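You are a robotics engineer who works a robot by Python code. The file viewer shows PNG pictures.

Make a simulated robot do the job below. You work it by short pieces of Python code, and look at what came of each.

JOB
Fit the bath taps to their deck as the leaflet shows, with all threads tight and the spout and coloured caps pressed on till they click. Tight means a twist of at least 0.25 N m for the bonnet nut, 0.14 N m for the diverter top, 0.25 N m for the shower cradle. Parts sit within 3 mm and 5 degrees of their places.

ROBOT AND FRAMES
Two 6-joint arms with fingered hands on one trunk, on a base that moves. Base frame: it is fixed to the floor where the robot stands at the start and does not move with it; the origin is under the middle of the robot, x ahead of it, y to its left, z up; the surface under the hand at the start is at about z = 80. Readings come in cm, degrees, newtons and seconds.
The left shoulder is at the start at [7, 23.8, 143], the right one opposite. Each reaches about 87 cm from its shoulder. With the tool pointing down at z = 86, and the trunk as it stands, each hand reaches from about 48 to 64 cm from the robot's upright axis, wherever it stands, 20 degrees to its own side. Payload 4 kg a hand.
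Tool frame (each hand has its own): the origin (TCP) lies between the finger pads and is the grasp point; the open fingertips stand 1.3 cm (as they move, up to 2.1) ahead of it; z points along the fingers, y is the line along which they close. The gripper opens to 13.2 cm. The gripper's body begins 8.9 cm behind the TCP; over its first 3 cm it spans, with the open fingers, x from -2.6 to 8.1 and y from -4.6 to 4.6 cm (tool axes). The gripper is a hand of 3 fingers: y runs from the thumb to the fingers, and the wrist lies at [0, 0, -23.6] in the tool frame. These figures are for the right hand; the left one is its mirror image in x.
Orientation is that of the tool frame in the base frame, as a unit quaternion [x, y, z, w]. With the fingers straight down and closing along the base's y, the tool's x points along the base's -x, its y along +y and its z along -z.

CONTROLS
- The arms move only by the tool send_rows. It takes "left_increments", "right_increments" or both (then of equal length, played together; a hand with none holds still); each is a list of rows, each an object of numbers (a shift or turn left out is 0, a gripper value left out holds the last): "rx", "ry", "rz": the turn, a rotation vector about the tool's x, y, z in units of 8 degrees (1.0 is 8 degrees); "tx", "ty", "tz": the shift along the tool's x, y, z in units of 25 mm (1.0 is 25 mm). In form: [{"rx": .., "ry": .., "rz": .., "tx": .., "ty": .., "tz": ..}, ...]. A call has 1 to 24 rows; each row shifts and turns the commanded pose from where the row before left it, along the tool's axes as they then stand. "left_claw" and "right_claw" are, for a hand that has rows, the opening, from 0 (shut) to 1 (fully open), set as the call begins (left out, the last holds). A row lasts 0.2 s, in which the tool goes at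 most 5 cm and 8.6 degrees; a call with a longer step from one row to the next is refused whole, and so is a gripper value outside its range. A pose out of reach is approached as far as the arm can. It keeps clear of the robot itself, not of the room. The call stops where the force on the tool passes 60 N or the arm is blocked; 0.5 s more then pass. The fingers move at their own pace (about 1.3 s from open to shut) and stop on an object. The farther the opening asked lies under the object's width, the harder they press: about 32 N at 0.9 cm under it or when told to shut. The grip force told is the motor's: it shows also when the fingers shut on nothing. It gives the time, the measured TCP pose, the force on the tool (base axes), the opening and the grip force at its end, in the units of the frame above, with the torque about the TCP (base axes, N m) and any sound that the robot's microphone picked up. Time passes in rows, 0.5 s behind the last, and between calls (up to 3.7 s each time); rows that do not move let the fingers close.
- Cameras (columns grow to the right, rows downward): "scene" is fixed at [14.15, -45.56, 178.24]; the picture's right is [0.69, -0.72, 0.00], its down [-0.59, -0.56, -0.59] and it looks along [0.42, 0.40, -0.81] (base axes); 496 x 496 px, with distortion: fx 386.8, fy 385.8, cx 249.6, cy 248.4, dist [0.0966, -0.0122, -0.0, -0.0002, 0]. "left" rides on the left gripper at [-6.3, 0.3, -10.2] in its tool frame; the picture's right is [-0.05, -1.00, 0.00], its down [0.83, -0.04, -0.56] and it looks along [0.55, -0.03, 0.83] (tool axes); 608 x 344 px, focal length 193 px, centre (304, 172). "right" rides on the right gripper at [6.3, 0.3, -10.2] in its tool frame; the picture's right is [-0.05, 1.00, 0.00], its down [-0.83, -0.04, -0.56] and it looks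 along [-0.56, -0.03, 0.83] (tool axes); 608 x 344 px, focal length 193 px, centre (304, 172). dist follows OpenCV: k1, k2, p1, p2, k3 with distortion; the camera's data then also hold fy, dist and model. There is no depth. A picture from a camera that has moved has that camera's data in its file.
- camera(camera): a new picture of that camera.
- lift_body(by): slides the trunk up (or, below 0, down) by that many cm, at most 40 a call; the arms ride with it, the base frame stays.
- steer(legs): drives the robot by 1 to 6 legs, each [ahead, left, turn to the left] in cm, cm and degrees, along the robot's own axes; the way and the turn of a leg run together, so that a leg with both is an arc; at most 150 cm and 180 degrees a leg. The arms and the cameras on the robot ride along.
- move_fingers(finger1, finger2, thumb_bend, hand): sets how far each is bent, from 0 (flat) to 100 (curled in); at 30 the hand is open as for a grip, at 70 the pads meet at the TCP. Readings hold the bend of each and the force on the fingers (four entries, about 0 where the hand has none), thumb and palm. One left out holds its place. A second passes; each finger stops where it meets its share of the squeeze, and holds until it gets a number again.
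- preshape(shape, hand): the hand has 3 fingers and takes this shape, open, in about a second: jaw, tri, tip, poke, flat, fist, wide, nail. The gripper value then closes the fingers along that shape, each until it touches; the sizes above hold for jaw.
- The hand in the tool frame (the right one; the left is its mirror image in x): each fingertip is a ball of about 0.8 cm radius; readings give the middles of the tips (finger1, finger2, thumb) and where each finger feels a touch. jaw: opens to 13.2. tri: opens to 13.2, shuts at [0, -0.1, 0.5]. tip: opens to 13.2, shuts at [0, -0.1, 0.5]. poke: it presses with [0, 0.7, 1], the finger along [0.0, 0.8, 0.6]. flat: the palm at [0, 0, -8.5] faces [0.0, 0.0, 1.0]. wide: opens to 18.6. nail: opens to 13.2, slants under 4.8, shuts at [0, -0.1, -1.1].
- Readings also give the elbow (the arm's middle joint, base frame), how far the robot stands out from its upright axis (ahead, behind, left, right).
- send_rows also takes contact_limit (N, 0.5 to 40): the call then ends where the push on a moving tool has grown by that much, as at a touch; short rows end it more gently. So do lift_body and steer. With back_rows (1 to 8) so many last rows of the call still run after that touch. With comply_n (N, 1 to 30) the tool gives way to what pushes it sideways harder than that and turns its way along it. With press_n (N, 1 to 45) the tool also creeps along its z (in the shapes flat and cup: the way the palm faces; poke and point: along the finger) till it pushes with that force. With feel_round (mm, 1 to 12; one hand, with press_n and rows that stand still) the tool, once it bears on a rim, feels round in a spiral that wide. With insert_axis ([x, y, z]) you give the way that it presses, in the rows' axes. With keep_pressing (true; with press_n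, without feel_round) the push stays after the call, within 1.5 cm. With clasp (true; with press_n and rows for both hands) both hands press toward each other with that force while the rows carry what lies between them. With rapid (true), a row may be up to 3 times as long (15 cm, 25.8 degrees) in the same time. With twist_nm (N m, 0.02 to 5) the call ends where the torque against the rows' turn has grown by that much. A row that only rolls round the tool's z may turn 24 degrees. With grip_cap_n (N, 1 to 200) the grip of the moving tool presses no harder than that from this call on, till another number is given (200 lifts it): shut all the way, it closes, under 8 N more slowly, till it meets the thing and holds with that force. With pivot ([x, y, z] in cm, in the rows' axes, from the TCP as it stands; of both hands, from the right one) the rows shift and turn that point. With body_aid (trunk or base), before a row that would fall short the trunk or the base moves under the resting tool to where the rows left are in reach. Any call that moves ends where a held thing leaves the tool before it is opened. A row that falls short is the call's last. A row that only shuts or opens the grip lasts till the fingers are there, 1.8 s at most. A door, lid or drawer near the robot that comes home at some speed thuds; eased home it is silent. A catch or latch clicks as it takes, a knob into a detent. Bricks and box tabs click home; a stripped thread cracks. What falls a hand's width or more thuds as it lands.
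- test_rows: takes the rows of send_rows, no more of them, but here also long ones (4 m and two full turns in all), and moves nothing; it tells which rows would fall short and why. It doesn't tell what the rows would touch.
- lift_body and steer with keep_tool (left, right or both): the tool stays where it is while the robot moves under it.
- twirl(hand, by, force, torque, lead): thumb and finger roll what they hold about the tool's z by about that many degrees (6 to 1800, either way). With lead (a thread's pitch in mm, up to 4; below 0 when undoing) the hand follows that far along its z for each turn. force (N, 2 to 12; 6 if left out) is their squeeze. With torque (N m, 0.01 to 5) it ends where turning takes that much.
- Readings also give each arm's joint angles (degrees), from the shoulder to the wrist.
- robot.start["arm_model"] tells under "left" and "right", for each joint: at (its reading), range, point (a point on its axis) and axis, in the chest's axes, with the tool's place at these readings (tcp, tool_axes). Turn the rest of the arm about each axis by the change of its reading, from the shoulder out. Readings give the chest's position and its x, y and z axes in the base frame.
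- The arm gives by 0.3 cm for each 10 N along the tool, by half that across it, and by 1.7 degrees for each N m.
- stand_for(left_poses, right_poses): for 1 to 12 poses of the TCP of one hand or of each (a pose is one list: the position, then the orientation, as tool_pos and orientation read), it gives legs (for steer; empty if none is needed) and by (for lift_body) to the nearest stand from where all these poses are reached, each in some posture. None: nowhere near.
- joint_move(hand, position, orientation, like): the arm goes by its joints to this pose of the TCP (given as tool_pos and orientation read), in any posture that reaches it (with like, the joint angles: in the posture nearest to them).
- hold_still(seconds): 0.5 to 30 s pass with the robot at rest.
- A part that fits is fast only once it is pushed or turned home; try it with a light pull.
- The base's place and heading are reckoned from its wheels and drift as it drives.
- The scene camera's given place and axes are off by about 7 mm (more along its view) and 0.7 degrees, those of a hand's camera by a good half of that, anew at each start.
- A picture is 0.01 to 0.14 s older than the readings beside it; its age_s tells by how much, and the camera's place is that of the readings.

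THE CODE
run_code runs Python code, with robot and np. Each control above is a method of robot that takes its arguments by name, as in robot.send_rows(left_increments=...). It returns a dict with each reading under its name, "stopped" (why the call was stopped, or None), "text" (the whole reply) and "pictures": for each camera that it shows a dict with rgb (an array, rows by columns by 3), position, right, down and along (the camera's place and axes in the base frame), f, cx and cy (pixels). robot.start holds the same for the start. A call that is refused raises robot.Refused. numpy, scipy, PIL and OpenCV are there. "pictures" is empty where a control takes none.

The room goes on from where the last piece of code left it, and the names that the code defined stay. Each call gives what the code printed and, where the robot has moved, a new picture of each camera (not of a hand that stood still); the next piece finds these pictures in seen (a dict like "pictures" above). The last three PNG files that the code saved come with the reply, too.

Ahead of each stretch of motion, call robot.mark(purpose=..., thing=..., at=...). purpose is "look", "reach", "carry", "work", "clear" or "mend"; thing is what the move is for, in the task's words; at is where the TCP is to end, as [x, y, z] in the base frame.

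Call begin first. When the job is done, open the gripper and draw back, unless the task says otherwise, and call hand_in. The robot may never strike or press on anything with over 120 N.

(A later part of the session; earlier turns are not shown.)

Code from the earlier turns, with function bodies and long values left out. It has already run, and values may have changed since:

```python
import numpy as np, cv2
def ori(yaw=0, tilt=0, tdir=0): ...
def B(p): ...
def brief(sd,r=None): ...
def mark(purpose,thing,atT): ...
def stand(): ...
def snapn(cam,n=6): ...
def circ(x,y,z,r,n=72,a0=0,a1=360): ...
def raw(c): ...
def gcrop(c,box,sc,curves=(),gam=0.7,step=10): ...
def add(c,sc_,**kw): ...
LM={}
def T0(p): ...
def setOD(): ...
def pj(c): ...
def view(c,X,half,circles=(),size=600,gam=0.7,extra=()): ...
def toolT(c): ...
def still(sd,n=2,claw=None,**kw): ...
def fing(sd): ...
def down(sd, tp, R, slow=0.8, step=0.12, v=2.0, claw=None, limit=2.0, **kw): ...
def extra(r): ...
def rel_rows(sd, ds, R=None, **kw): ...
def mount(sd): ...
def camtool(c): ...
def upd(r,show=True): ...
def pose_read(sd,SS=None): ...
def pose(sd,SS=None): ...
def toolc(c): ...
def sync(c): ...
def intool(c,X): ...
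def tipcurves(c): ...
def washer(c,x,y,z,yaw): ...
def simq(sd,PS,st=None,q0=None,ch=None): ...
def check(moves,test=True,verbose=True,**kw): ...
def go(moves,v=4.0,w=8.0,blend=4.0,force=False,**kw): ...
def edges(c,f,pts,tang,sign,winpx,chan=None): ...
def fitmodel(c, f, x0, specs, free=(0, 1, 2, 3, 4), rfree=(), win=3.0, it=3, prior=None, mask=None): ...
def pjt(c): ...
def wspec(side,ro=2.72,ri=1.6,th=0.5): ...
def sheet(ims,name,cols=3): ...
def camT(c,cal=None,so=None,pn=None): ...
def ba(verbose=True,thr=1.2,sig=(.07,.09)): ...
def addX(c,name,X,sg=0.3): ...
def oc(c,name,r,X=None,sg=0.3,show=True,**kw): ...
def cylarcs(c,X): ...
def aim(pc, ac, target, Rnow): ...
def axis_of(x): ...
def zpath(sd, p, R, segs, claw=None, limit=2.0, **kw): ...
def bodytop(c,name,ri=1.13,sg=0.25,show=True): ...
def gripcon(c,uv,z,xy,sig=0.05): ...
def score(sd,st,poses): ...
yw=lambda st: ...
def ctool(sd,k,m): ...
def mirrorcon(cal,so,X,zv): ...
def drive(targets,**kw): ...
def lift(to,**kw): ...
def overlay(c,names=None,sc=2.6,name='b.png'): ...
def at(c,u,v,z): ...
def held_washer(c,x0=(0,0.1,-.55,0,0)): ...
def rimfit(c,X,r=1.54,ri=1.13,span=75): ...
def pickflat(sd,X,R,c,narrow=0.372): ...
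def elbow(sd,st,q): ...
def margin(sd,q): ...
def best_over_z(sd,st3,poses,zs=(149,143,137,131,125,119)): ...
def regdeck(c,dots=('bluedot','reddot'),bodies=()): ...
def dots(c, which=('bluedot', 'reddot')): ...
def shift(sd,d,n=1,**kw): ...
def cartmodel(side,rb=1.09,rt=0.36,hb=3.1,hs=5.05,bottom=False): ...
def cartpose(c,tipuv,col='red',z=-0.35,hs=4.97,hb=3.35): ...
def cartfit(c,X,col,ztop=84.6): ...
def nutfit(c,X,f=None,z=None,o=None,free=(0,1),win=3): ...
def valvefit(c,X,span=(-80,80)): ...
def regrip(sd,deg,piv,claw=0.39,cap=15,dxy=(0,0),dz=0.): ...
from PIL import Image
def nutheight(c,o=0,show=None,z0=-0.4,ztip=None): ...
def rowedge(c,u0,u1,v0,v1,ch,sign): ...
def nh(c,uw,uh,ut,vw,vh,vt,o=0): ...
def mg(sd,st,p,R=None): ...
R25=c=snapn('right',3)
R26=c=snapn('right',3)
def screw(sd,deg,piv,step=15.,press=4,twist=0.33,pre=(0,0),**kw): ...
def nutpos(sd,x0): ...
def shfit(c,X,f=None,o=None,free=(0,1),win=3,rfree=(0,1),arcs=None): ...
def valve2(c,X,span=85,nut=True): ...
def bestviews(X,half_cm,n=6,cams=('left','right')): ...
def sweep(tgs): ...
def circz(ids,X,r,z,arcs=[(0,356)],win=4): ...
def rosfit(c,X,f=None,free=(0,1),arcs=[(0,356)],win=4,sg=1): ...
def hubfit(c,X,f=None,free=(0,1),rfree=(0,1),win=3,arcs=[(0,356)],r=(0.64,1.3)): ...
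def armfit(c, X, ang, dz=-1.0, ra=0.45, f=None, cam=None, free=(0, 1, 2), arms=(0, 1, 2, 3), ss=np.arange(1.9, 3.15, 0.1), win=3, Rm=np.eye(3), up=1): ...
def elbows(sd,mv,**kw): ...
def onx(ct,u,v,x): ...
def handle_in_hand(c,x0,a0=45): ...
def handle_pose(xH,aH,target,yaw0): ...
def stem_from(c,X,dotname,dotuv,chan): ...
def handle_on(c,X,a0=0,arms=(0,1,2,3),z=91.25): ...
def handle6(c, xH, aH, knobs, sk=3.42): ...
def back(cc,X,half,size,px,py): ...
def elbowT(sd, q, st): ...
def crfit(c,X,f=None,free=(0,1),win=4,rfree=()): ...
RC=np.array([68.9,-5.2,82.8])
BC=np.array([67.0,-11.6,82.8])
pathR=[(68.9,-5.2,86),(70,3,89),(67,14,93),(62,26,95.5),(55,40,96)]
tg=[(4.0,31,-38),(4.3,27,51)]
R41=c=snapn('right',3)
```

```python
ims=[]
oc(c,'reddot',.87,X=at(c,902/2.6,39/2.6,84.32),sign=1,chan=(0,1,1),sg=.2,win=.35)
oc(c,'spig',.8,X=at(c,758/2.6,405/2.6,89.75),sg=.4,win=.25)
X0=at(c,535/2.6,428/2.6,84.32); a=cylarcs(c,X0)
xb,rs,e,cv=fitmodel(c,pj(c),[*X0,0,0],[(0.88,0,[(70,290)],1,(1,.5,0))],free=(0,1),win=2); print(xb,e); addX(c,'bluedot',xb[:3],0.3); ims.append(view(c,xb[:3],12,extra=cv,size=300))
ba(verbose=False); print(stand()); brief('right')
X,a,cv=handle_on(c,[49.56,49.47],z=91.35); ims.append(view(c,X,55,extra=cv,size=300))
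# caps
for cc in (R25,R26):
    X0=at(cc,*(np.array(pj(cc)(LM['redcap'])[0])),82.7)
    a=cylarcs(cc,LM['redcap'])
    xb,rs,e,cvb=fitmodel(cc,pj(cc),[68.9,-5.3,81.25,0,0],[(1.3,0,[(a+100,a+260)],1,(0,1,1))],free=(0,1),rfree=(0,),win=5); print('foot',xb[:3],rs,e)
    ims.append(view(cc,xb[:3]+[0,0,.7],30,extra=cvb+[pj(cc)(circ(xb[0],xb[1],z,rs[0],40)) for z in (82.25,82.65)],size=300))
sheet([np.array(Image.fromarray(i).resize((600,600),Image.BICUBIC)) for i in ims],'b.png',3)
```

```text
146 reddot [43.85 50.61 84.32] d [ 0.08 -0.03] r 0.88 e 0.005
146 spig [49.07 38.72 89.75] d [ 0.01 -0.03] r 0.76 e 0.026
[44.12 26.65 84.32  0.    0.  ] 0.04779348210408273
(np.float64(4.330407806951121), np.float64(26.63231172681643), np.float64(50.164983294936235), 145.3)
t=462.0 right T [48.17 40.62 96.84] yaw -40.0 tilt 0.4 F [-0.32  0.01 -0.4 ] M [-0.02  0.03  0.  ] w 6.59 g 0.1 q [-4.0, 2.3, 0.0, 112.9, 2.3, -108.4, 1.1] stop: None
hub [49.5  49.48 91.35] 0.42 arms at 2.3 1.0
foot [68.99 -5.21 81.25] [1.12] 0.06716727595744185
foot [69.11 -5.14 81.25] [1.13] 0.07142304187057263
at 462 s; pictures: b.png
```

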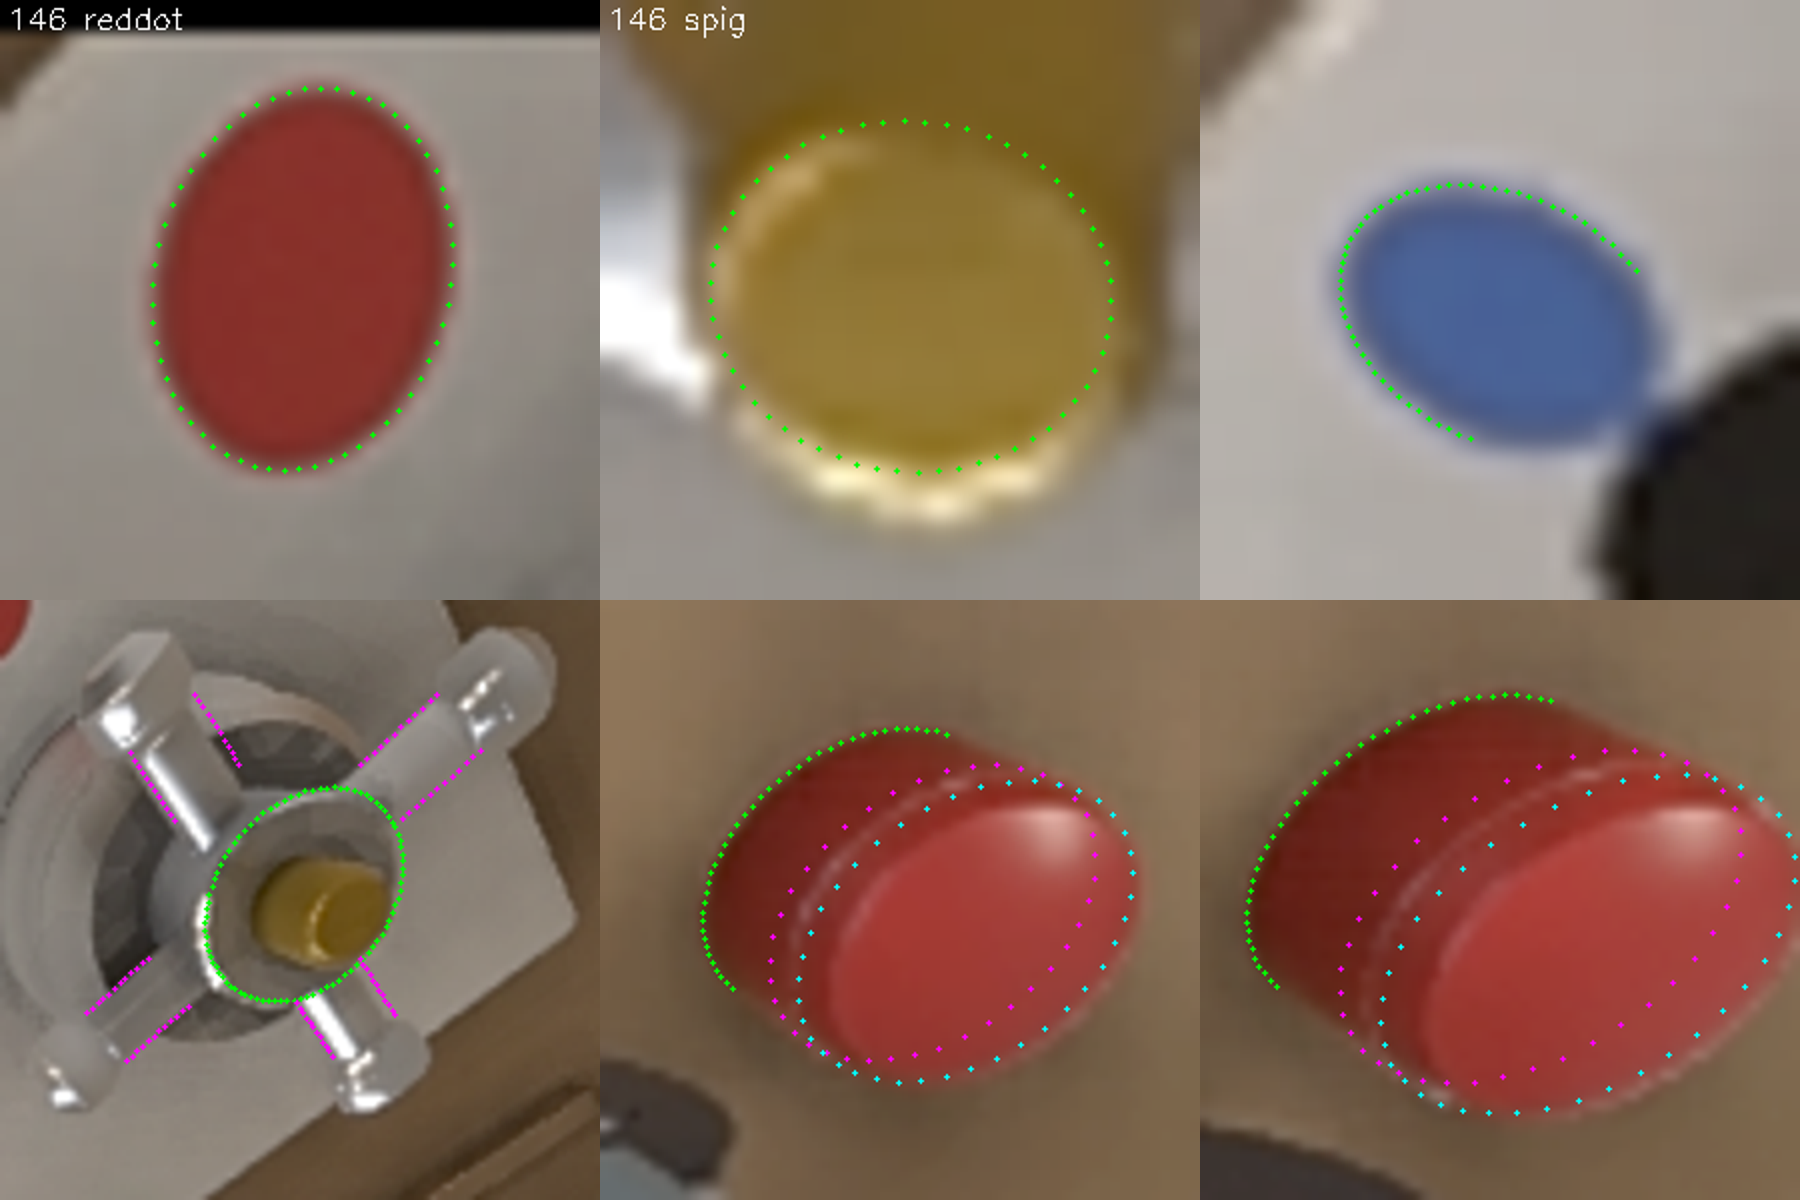

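```python
RC=np.array([69.0,-5.2,82.85]); Rk=ori(-70); gk=np.r_[RC[:2],82.72]-0.15*Rk[:,1]
mv={'right':[(np.array([60,26,96.]),ori(-55)),(np.array([66,7,92.]),Rk),(gk+[0,0,5],Rk),(gk+[0,0,2.5],Rk)]}
print(check(mv,blend=4))
r=go(mv,blend=4,claw=0.31)
R42=c=snapn('right',3)
def capfit(c,X,chan,f=None,o=None,free=(0,1),win=4,sg=1):
    # X: centre of the cap's foot; near arc of the foot and far arc of the wall's top
    a=cylarcs(c,X) if o is None else o
    return fitmodel(c,f or pj(c),[*X,0,0][:5],[(1.13,0,[(a+105,a+255)],1,chan),(1.12,1.35*sg,[(a-100,a+100)],1,chan)],free=free,win=win)
x,rs,e,cv=capfit(c,[RC[0],RC[1],81.25],(-1,2,1),win=5); print(x[:3],e,intool(c,x[:3]))
Image.fromarray(view(c,x[:3]+[0,0,.7],35,extra=cv,size=700)).save('b.png')
```

```text
right 15 rows, ik 0.02 dq 11 end [-28.  59.   0.  52.  85. -50. -14.] min [ -53.    2.    0.   52.    2. -108.  -14.] max [ -4.  84.   0. 113.  92. -37.  34.] elbow l -6.0 14.0 z 113.0
True
t=466.0 right T [68.74 -5.14 85.3 ] yaw -70.2 tilt 0.4 F [-1.05 -0.32  0.1 ] M [-0.02 -0.05  0.01] w 4.13 g 0.1 q [-29.4, 59.7, 0.0, 53.1, 85.7, -49.2, -13.0] stop: None
  > left_touch: [[-0.86, 1.73, 0.5], [1.02, 1.83, 0.45], [0.06, -1.76, 0.45]]
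[69.01 -5.07 81.25] 0.2533836938141478 [0.02 0.18 3.84]
at 466 s; pictures: scene, right, b.png
```

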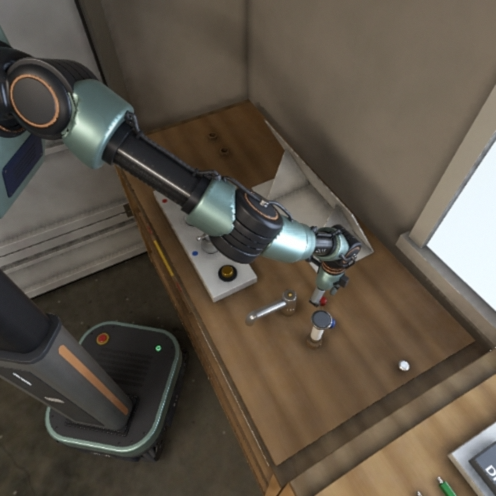

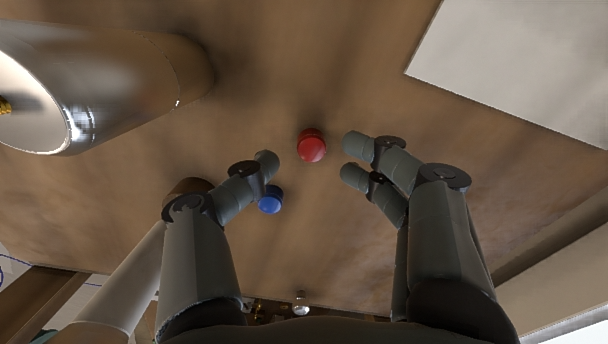

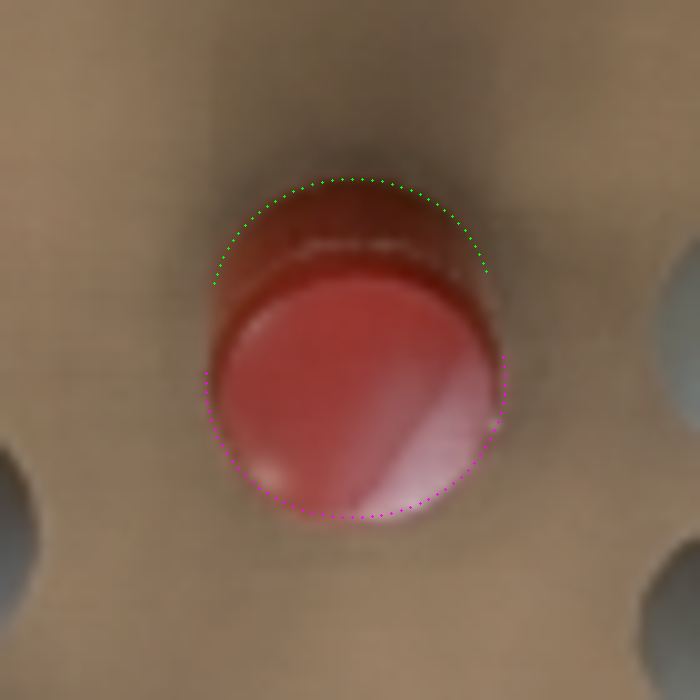

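```python
sync(c); X=x[:3].copy(); tp=np.r_[X[:2],82.62]-0.18*Rk[:,1]
r=down('right',tp,Rk,slow=0.5,step=0.17,v=1.2,limit=2.5)
r=still('right',5,claw=0,grip_cap_n=14); fing('right')
R43=c=snapn('right',3)
xK,rs,e,cv=capfit(c,[0,0.18,1.45],(-1,2,1),f=pjt(c),o=180,free=(0,1,2),sg=-1); print(xK,e,toolc(c)[0])
Image.fromarray(gcrop(c,(265,110,360,205),8,cv)).save('b.png')
```

```text
t=467.8 right T [68.68 -4.93 82.7 ] yaw -70.0 tilt 0.1 F [-0.5   0.27 -0.4 ] M [-0.    0.01 -0.01] w 4.13 g 0.2 q [-21.3, 54.5, 0.0, 45.1, 80.7, -50.2, -18.3] stop: None
  > left_touch: [[-0.83, 1.69, 0.51], [1.01, 1.81, 0.5], [0.08, -1.68, 0.41]]
t=470.3 right T [68.67 -4.93 82.7 ] yaw -70.0 tilt 0.1 F [0.93 0.39 0.3 ] M [0.   0.03 0.02] w 1.52 g 9.8 q [-21.3, 54.5, 0.0, 45.1, 80.6, -50.1, -18.3] stop: None
  > left_touch: [[-0.93, 1.77, 0.46], [1.04, 1.76, 0.53], [0.09, -1.65, 0.44]]
  > right_touch: [[0.65, 0.7, 0.42], [-0.93, 1.21, 0.4], [-0.09, -0.88, 0.29]]
  tips [[1.28, 1.08, 0.52], [-1.25, 1.72, 0.51], [-0.02, -1.56, 0.39]] ff [3.0, 4.7, 0.0, 0.1, 7.6, 0.0] bend [69.0, 65.0, 65.0]
[-0.44  0.13  1.76  0.    0.  ] 0.25039196059202923 [68.74 -5.09 82.68]
at 470 s; pictures: scene, right, b.png
```

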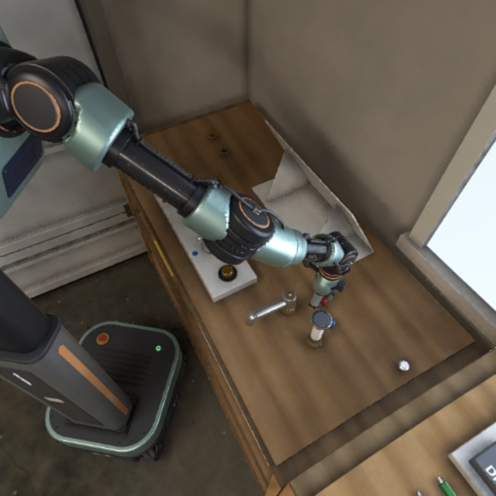

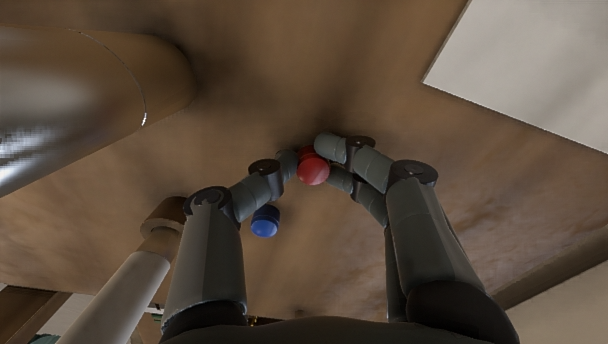

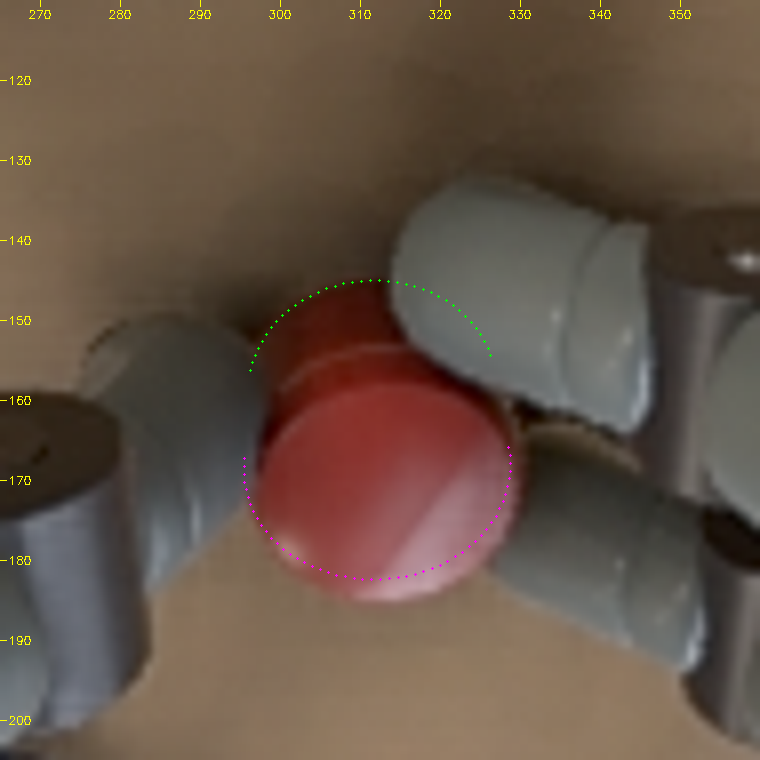

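```python
mark('carry','red cap',[49.56,49.47,93])
r=lift(149); brief('right'); fing('right')
R44=c=snapn('right',3)
sheet([gcrop(p,(265,110,360,205),8) for p in (R43,R44)],'b.png',2)
```

```text
chest 148.64 stop: None
  > left_touch: [[-0.89, 1.7, 0.43], [0.97, 1.83, 0.51], [0.09, -1.62, 0.41]]
  > right_touch: [[0.62, 0.67, 0.44], [-0.95, 1.14, 0.46], [-0.06, -0.96, 0.37]]
t=471.4 right T [68.76 -5.04 86.22] yaw -70.0 tilt 0.1 F [-1.44 -0.75 -0.3 ] M [ 0.02 -0.02  0.01] w 1.38 g 11.5 q [-21.9, 54.7, 0.0, 45.7, 80.9, -50.0, -17.9] stop: None
  tips [[1.24, 0.95, 0.52], [-1.25, 1.72, 0.51], [-0.02, -1.56, 0.39]] ff [3.6, 5.7, 0.0, 0.0, 8.8, 0.0] bend [69.0, 65.0, 65.0]
at 471 s; pictures: scene, right, left, b.png
```

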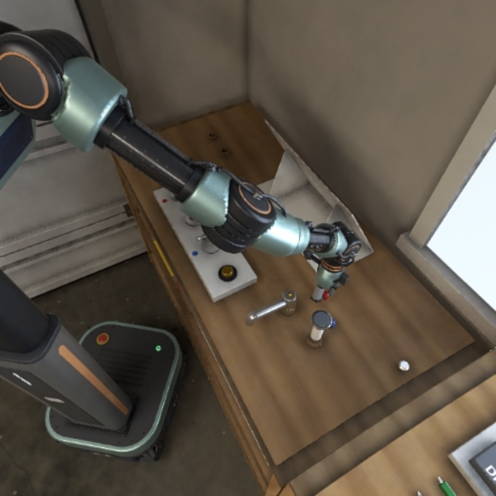

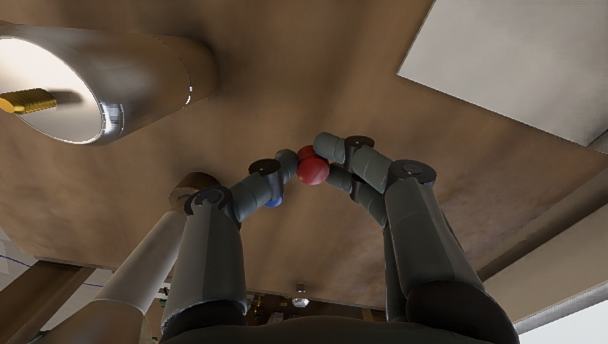

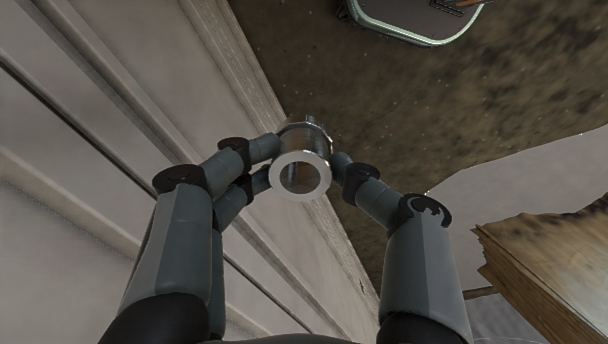

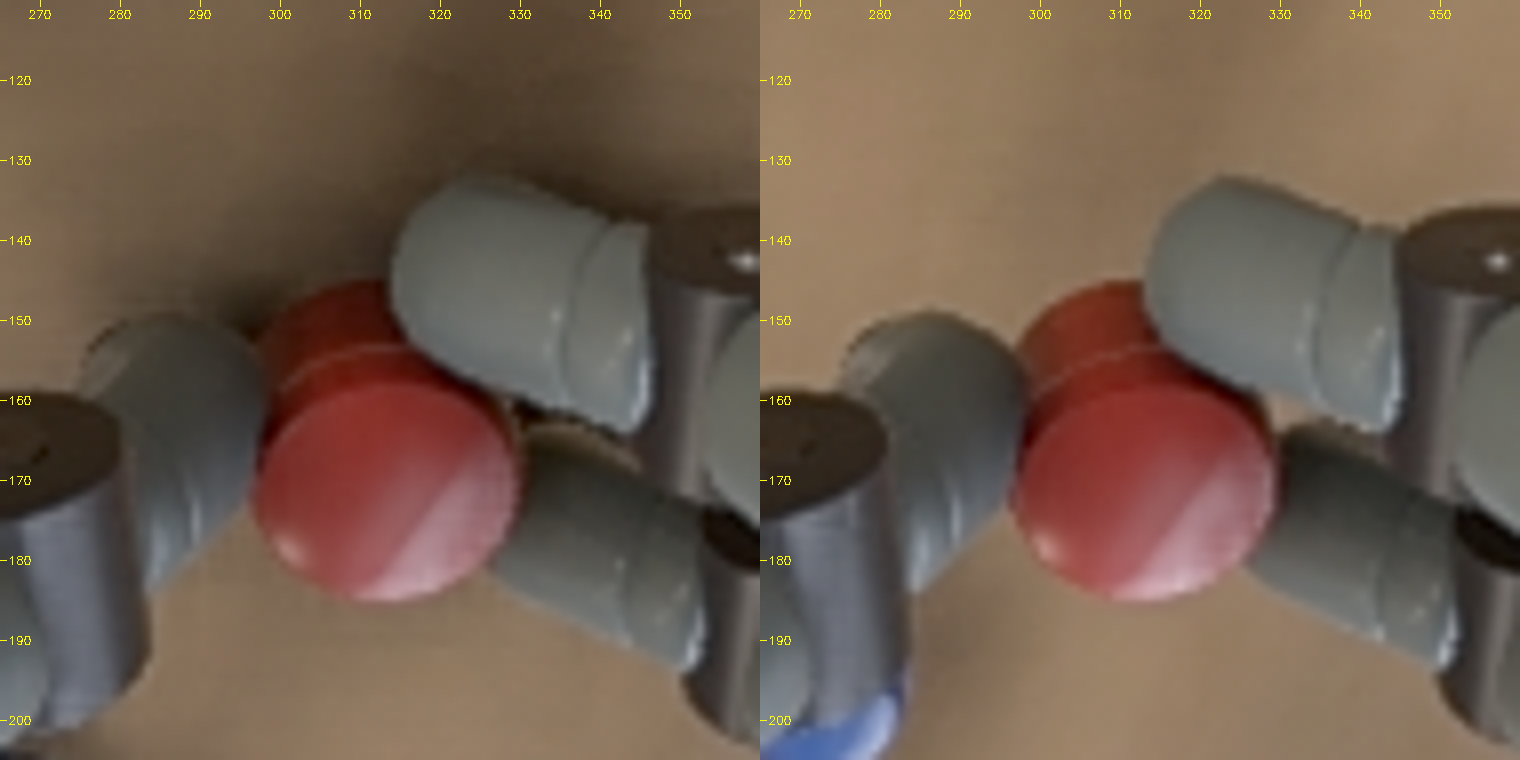

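```python
ims=[]
for cc,X0 in ((R25,[68.99,-5.21]),(R26,[69.11,-5.14]),(R42,[69.01,-5.05])):
    a=cylarcs(cc,X0)
    xb,rs,e,cvb=fitmodel(cc,pj(cc),[*X0,81.25,0,0],[(1.13,0,[(a+105,a+255)],1,(-1,2,1))],free=(0,1),win=3)
    xt,rs,e,cvt=fitmodel(cc,pj(cc),[xb[0],xb[1],82.95,0,0],[(1.0,0,[(a+110,a+250)],-1,(1,1,1)),(1.03,0,[(a-60,a+60)],1,(-1,2,1))],free=(2,),rfree=(0,1),win=3); print(xb[:2],xt[2],rs,e)
    ims.append(view(cc,xb[:3]+[0,0,.8],30,extra=cvb+cvt,size=500))
sheet(ims,'b.png',3)
```

```text
[68.98 -5.2 ] 82.72594550673853 [0.97 1.1 ] 0.12348975355913926
[69.11 -5.13] 82.76103433967756 [0.96 1.08] 0.16034925465458302
[69.   -5.07] 82.81069763245515 [1.  0.8] 0.15323478736138144
at 471 s; pictures: b.png
```

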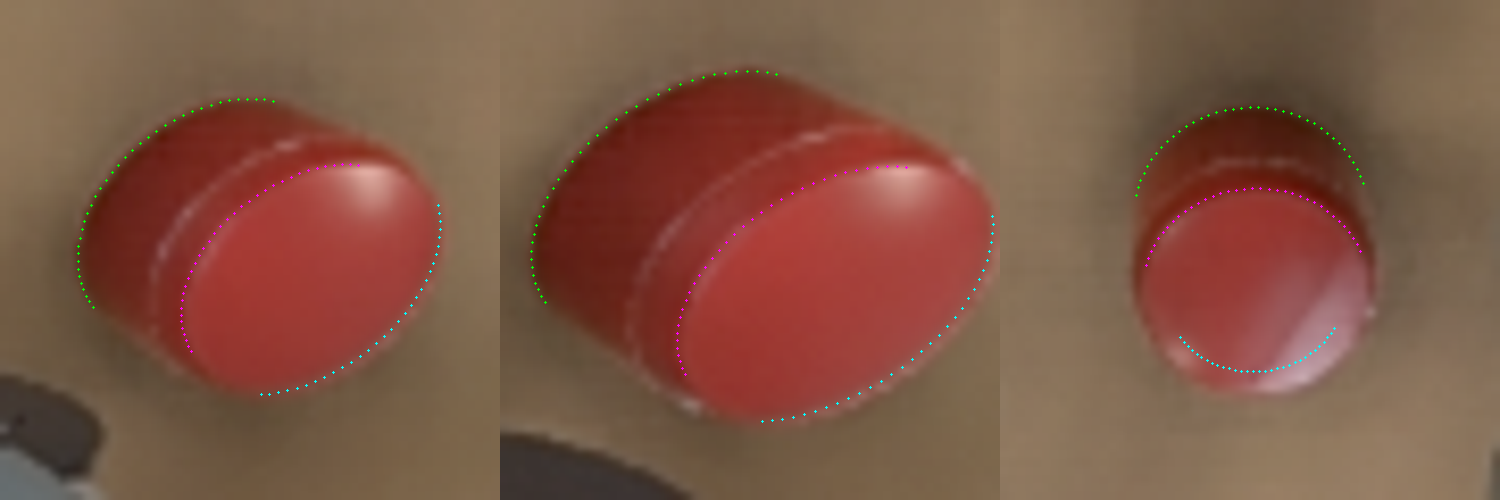

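```python
def cap_in_hand(c,x0,zf,foot=[(-75,0)]):
    f=pjt(c)
    xt,rs,e,cvt=fitmodel(c,f,[x0[0],x0[1],zf-1.58,0,0],[(1.04,0,[(0,356)],0)],free=(0,1),win=3)
    xb,rs,e2,cvb=fitmodel(c,f,[xt[0],xt[1],zf,0,0],[(1.13,0,foot,0)],free=(0,),win=3)
    print('top',xt[:3],round(e,2),'foot',xb[:3],round(e2,2)); return xt[:3],xb[:3],cvt+cvb
kt,kb,cv=cap_in_hand(R43,[-0.3,0.17],1.44); kt,kb,cv=cap_in_hand(R44,[-0.3,0.17],1.44)
Image.fromarray(gcrop(R44,(265,110,360,205),8,cv)).save('b.png')
pcK=np.r_[0.5*(kt[:2]+kb[:2]),1.44]
HOT=np.array([49.57,49.48,0]); Rk2=ori(-45); tp=HOT+[0,0,93.3]-Rk2@pcK
mv={'right':[(np.array([68.5,2,88.]),Rk),(np.array([67,13,92.5]),Rk),(np.array([61,28,96.]),ori(-60)),(tp+[1.5,-3,1.5],Rk2),(tp,Rk2)]}
print(check(mv,blend=4))
```

```text
top [-0.31  0.2  -0.14] 0.14 foot [-0.26  0.2   1.44] 0.21
top [-0.32  0.18 -0.14] 0.24 foot [-0.26  0.18  1.44] 0.34
right 17 rows, ik 0.01 dq 10 end [  9.  -6.   0.  88.  -6. -97.   5.] min [ -26.   -6.    0.   46.   -6. -100.  -18.] max [  9.  59.   0. 100.  81. -50.  27.] elbow l -4.0 25.0 z 117.0
True
at 471 s; pictures: scene, b.png
```

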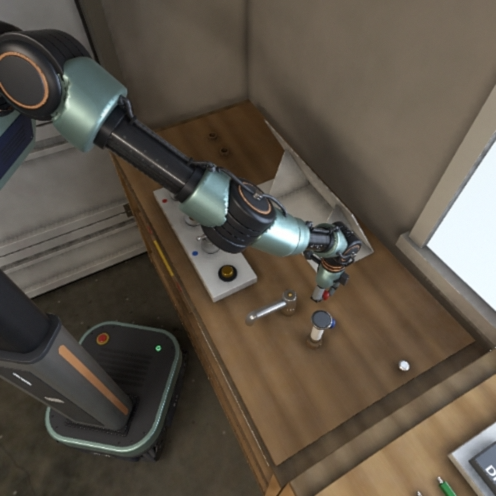

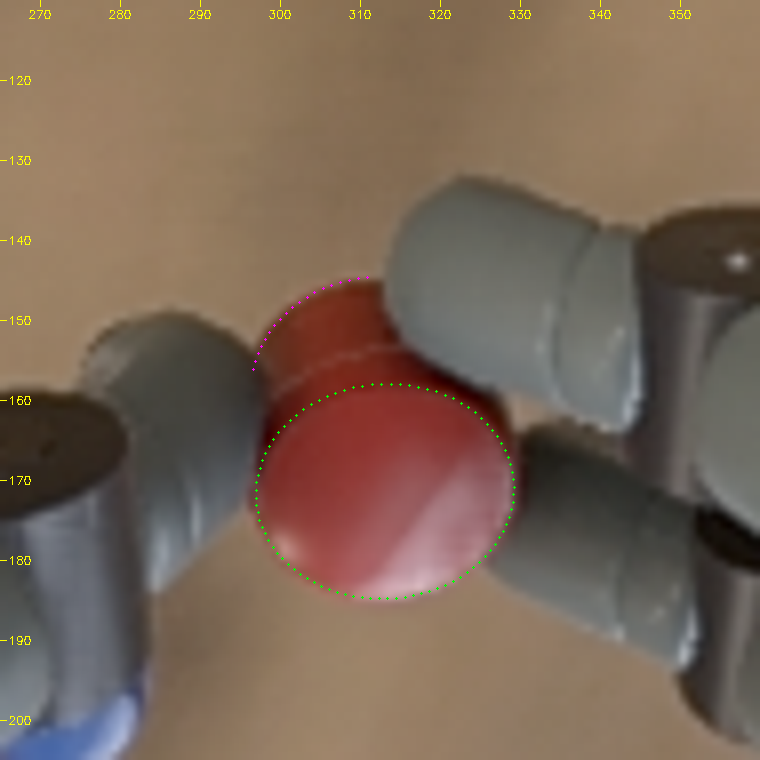

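```python
tp=HOT+[0,0,94.1]-Rk2@pcK
mv={'right':[(np.array([68.5,2,88.]),Rk),(np.array([67,13,92.5]),Rk),(np.array([61,28,96.]),ori(-60)),(tp+[1.5,-3,0.8],Rk2),(tp,Rk2)]}
r=go(mv,blend=4); fing('right')
R45=c=snapn('right',3)
kt,kb,cv=cap_in_hand(c,kt,1.44)
Image.fromarray(gcrop(c,(240,60,390,210),7,cv+[pj(c)(circ(HOT[0],HOT[1],91.35,1.29,40)),pj(c)(circ(HOT[0],HOT[1],92.6,.55,20)),pj(c)(circ(HOT[0],HOT[1],89.2,2.17,50))])).save('b.png')
```

```text
t=475.8 right T [48.92 49.48 95.32] yaw -44.9 tilt 0.1 F [0.61 0.4  0.2 ] M [ 0.   -0.01 -0.02] w 1.27 g 14.4 q [7.6, -6.7, 0.0, 90.4, -6.7, -97.8, 4.9] stop: None
  > left_touch: [[-0.91, 1.66, 0.47], [0.92, 1.85, 0.56], [0.15, -1.61, 0.44]]
  > right_touch: [[0.57, 0.6, 0.34], [-1.03, 1.25, 0.39], [-0.09, -0.65, 0.32]]
  tips [[1.19, 0.67, 0.42], [-1.25, 1.77, 0.53], [0.03, -1.31, 0.31]] ff [1.9, 10.5, 0.1, 0.0, 10.9, 0.0] bend [71.0, 64.0, 66.0]
top [-0.39  0.38 -0.14] 0.58 foot [-0.25  0.38  1.44] 0.39
at 476 s; pictures: scene, right, b.png
```

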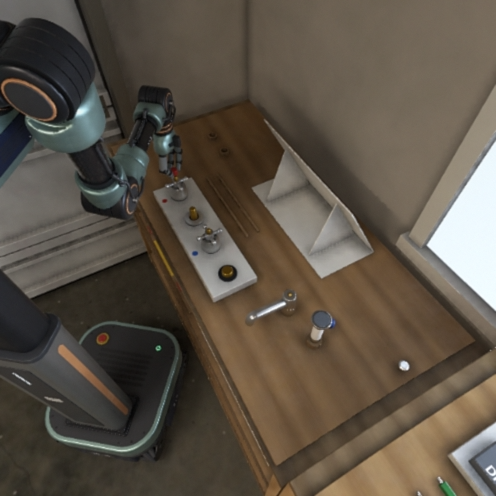

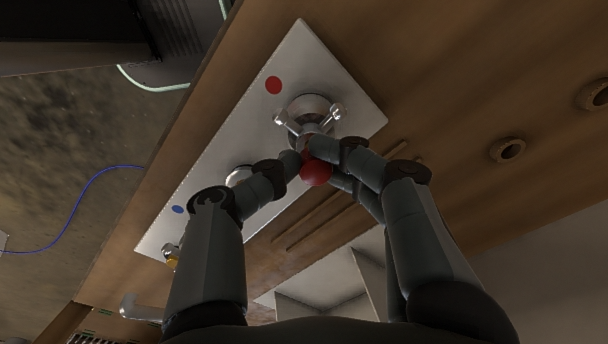

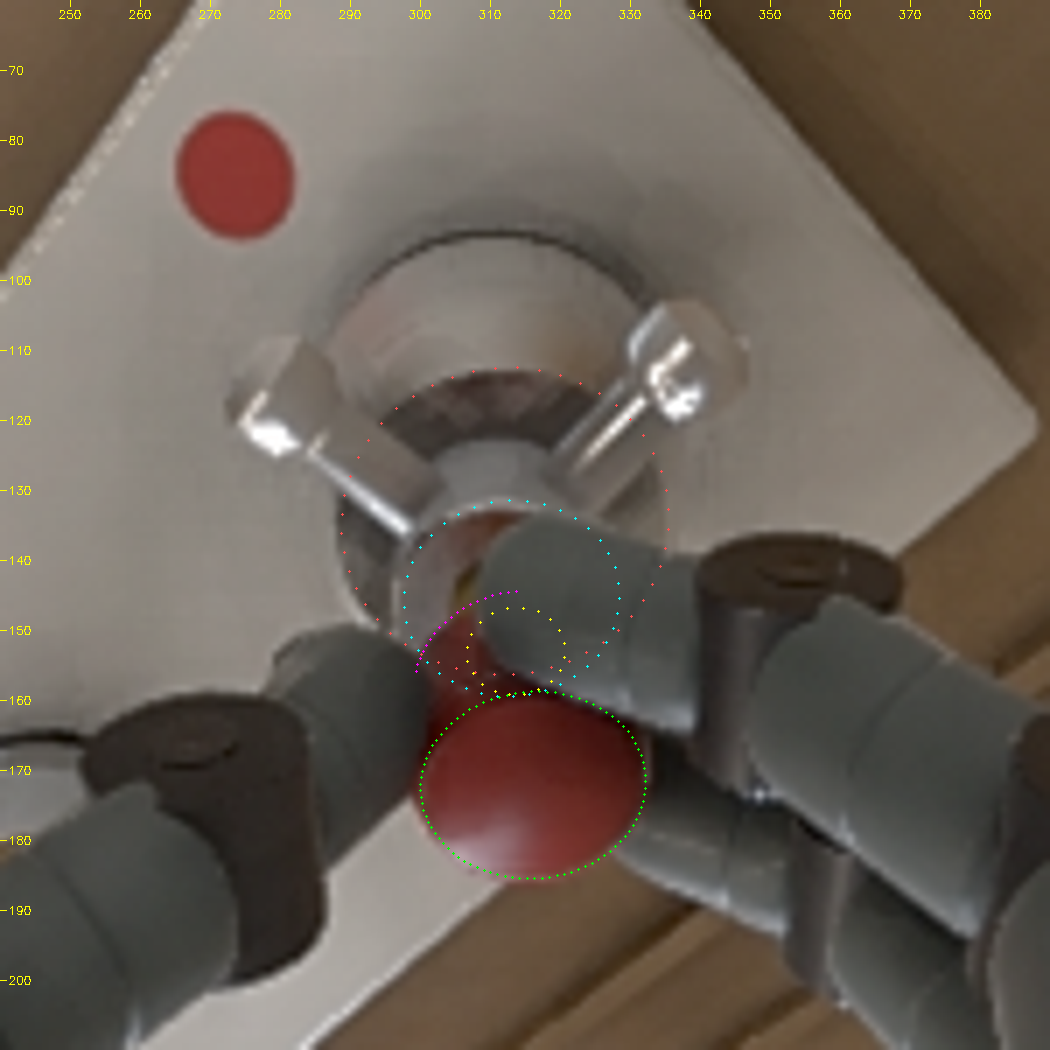

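```python
Vd,Vw,cvw=stem_from(c,HOT,'reddot',(273.7,85),(0,1,1))
a=cylarcs(c,HOT)+180
xh,rs,e,cvh=fitmodel(c,pj(c),[HOT[0],HOT[1],91.3,0,0],[(1.29,0,[(a-10,a+100)],0),(1.3,-2.08,[(a-30,a+30)],0)],free=(0,1),win=2.5); print('hub',xh[:3],e)
xs,rs,e,cvs=fitmodel(c,pj(c),[HOT[0],HOT[1],89.2,0,0],[(2.17,0,[(a-35,a+35),(a+70,a+120)],0)],free=(0,1),win=2.5); print('shroud',xs[:3],e)
f=pjt(c)
xt,rs,e,cvt=fitmodel(c,f,[-0.38,0.36,-0.14,0,0],[(1.04,0,[(130,260)],1,(-1,2,1))],free=(0,1),win=3); print('cap top',xt[:3],e)
xb,rs,e,cvb=fitmodel(c,f,[-0.3,0.36,1.44,0,0],[(1.13,0,[(-62,-25)],1,(-1,2,1))],free=(0,),win=3); print('cap foot',xb[:3],e)
xt0,rs,e,_=fitmodel(R44,f,[-0.32,0.18,-0.14,0,0],[(1.04,0,[(130,260)],1,(-1,2,1))],free=(0,1),win=3); xb0,rs,e,_=fitmodel(R44,f,[-0.3,0.18,1.44,0,0],[(1.13,0,[(-62,-25)],1,(-1,2,1))],free=(0,),win=3); print('upright ref',xt0[:3],xb0[:3])
p,R=toolc(c); print(p, 'cap foot at',p+R@np.array([-0.33,0.36,1.44]))
Image.fromarray(gcrop(c,(270,85,360,195),9,cvw+cvh+cvs+cvt+cvb,gam=0.55)).save('b.png')
```

```text
by dot [49.52 49.45 84.31] 0.882
by washer [49.42 49.51 84.3 ] 0.22
hub [49.47 49.33 91.3 ] 0.23110970367463285
shroud [49.54 49.41 89.2 ] 0.08201018774117357
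cap top [-0.37  0.33 -0.14] 0.2122466479874074
cap foot [-0.29  0.36  1.44] 0.1358378843223585
upright ref [-0.13  0.09 -0.14] [-0.24  0.18  1.44]
[48.92 49.63 95.48] cap foot at [49.41 49.66 94.04]
at 476 s; pictures: b.png
```

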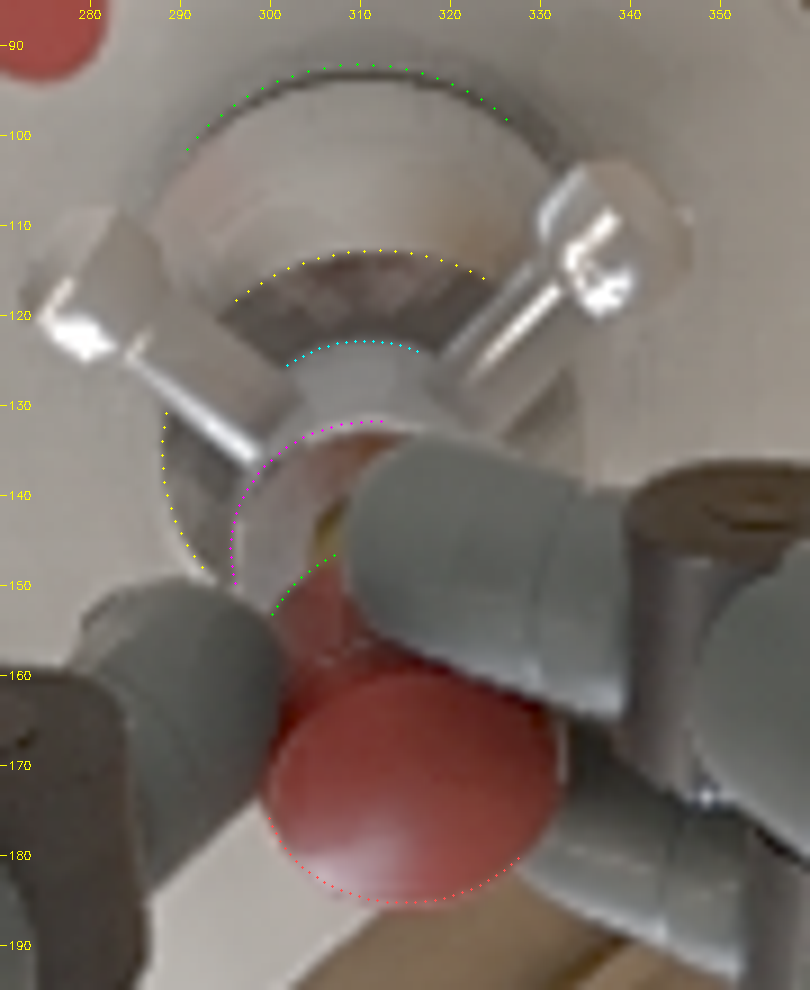

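```python
sync(c); tp=np.array([49.50,49.42,91.35])-Rk2@np.array([-0.33,0.34,1.44])
r=zpath('right',tp,Rk2,[(1.6,0.3),(-0.2,0.13)],limit=3.0); fing('right')
R46=c=snapn('right',3); print(toolc(c)[0])
kt,kb,cv=cap_in_hand(c,[-0.38,0.34],1.44)
Image.fromarray(gcrop(c,(250,75,380,205),7,cv,gam=0.6)).save('b.png')
```

```text
t=479.0 right T [49.03 49.23 93.38] yaw -44.9 tilt 0.2 F [ 0.63  2.39 -0.6 ] M [ 0.03  0.01 -0.01] w 1.45 g 14.2 q [7.3, -5.9, 0.0, 87.4, -5.8, -94.4, 5.3] stop: stopped in row 13 (right hand): the force on the tool changed by as much as was asked; the commanded pose now lies on the row's line, as far along as the tool got
  > left_touch: [[-0.8, 1.62, 0.42], [0.93, 1.76, 0.48], [0.09, -1.78, 0.41]]
  > right_touch: [[0.61, 0.75, 0.37], [-1.0, 1.26, 0.36], [-0.18, -0.73, 0.26]]
  above ref: 0.59 18 rows
  tips [[1.2, 0.78, 0.33], [-1.19, 1.73, 0.38], [0.03, -1.31, 0.31]] ff [2.4, 10.7, 0.1, 0.0, 9.8, 0.1] bend [70.0, 65.0, 66.0]
[49.05 49.27 93.45]
top [-0.35  0.43 -0.14] 0.55 foot [-0.24  0.43  1.44] 0.34
at 479 s; pictures: scene, right, b.png
```

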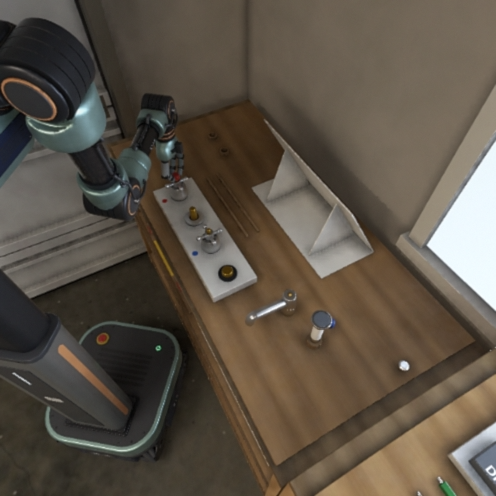

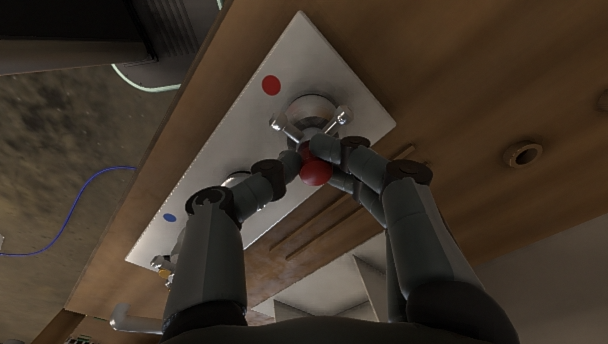

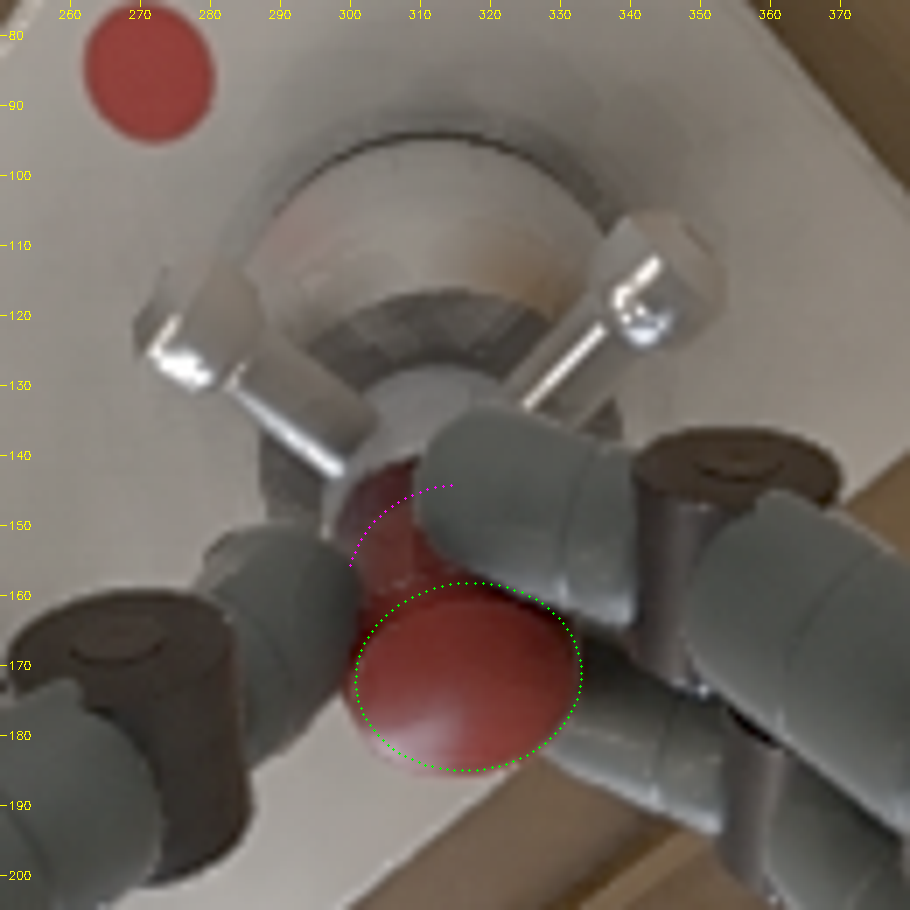

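```python
mark('work','red cap',tp)
r=rel_rows('right',[(0.02,0.09,-0.05)]+[(0,0,-0.11)]*9,contact_limit=14); fing('right')
R47=c=snapn('right',3); print(toolc(c)[0])
Image.fromarray(gcrop(c,(250,75,380,205),7,gam=0.6)).save('b.png')
```

```text
t=481.2 right T [49.12 49.32 92.81] yaw -44.9 tilt 0.4 F [-1.78  0.71  9.7 ] M [-0.02 -0.05  0.03] w 1.53 g 13.8 q [7.6, -5.8, 0.0, 85.7, -5.8, -92.8, 5.5] stop: None
  > left_touch: [[-0.89, 1.71, 0.52], [0.97, 1.8, 0.53], [0.15, -1.71, 0.39]]
  > right_touch: [[0.61, 0.58, 0.47], [-1.01, 1.27, 0.28], [-0.05, -0.83, 0.31]]
  tips [[1.27, 0.71, 0.35], [-1.26, 1.71, 0.36], [0.06, -1.48, 0.34]] ff [2.3, 11.9, 0.0, 0.0, 13.5, 0.1] bend [71.0, 66.0, 65.0]
[49.23 49.36 92.75]
at 481 s; pictures: scene, right, b.png
```

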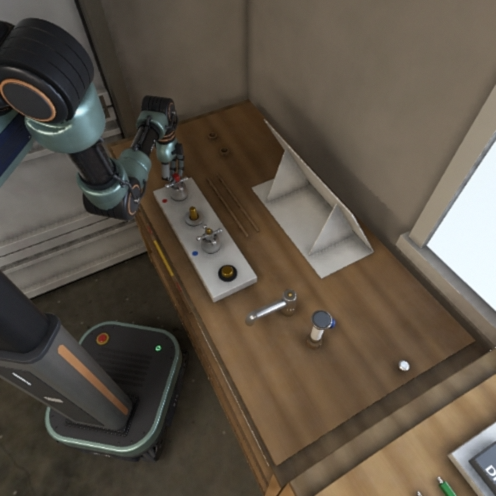

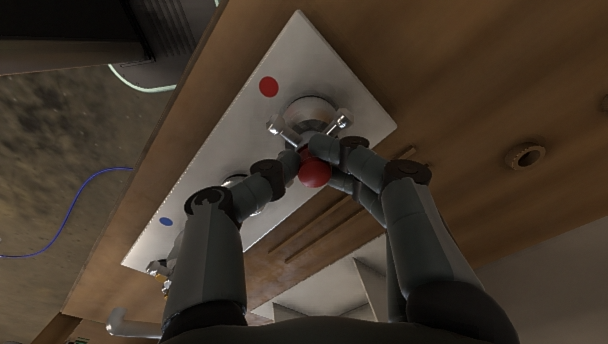

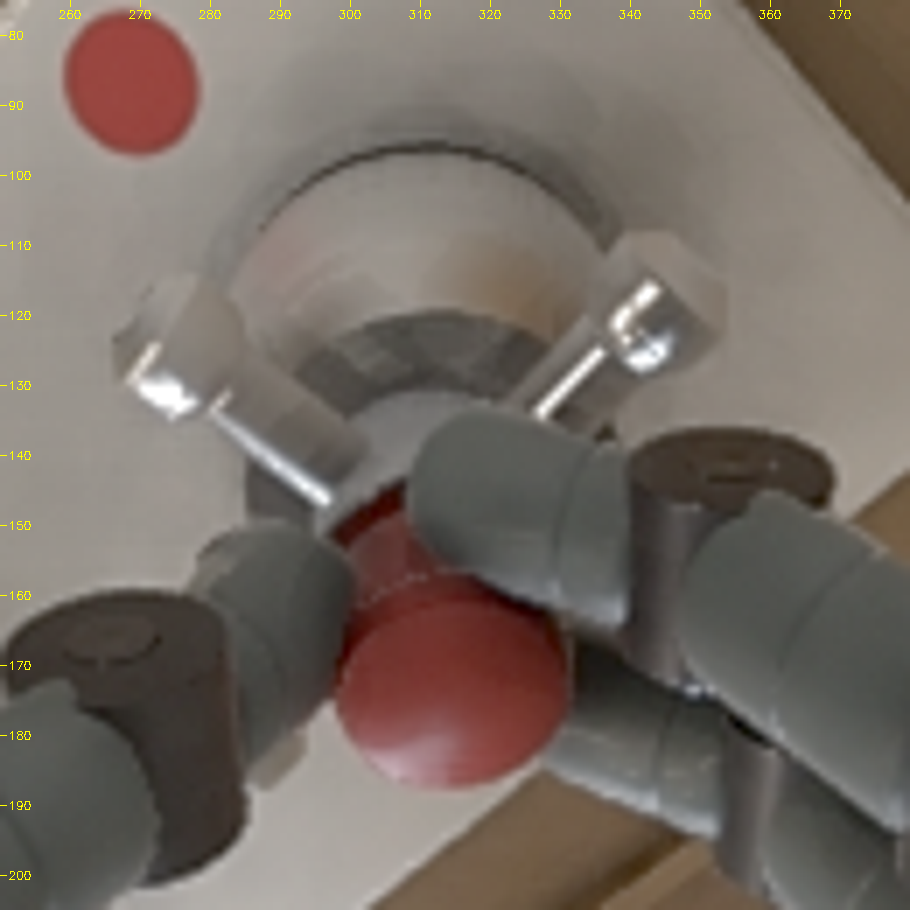

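```python
r=rel_rows('right',[(0,0,0)]*2+[(0,0,-0.1)]*5+[(0,0,0)],right_claw=0,grip_cap_n=26); fing('right')
R48=c=snapn('right',3); print(toolc(c)[0])
sheet([gcrop(p,(260,90,360,200),7,gam=0.6) for p in (R47,R48)],'b.png',2)
print(r['text'][-400:])
```

```text
t=483.0 right T [49.04 49.47 92.72] yaw -44.9 tilt 0.6 F [-3.37  0.75 17.8 ] M [ 0.01 -0.05  0.  ] w 1.49 g 25.9 q [7.7, -5.8, 0.0, 85.2, -5.8, -92.3, 5.5] stop: None
  > left_touch: [[-0.96, 1.69, 0.52], [0.99, 1.81, 0.49], [0.09, -1.67, 0.41]]
  > right_touch: [[0.71, 0.15, 0.63], [-1.03, 1.12, 0.36], [-0.04, -0.78, 0.11]]
  > heard: snap
  tips [[1.13, 0.39, 0.25], [-1.26, 1.71, 0.36], [0.0, -1.27, 0.21]] ff [8.3, 18.5, 0.0, 0.0, 24.3, 0.1] bend [72.0, 66.0, 66.0]
[49.04 49.22 92.68]
, -5.8, -92.3, 5.5]
right_elbow: [35.06, 15.19, 117.66]
right joints allow a turn about the tool's z of: [160.0, -170.0]
trunk travel left (down, up): [-93.4, 0.6]
robot x, y, heading: [11.79, 24.62, 33.0]
stands out: [51.8, 27.0, 56.7, 29.4]
chest position: [11.65, 24.99, 148.73]
chest axes: [[0.8368, 0.5475, 0.0004], [-0.5475, 0.8368, -0.0023], [-0.0016, 0.0017, 1.0]]
heard: snap
stops so far: 1
at 483 s; pictures: scene, b.png
```

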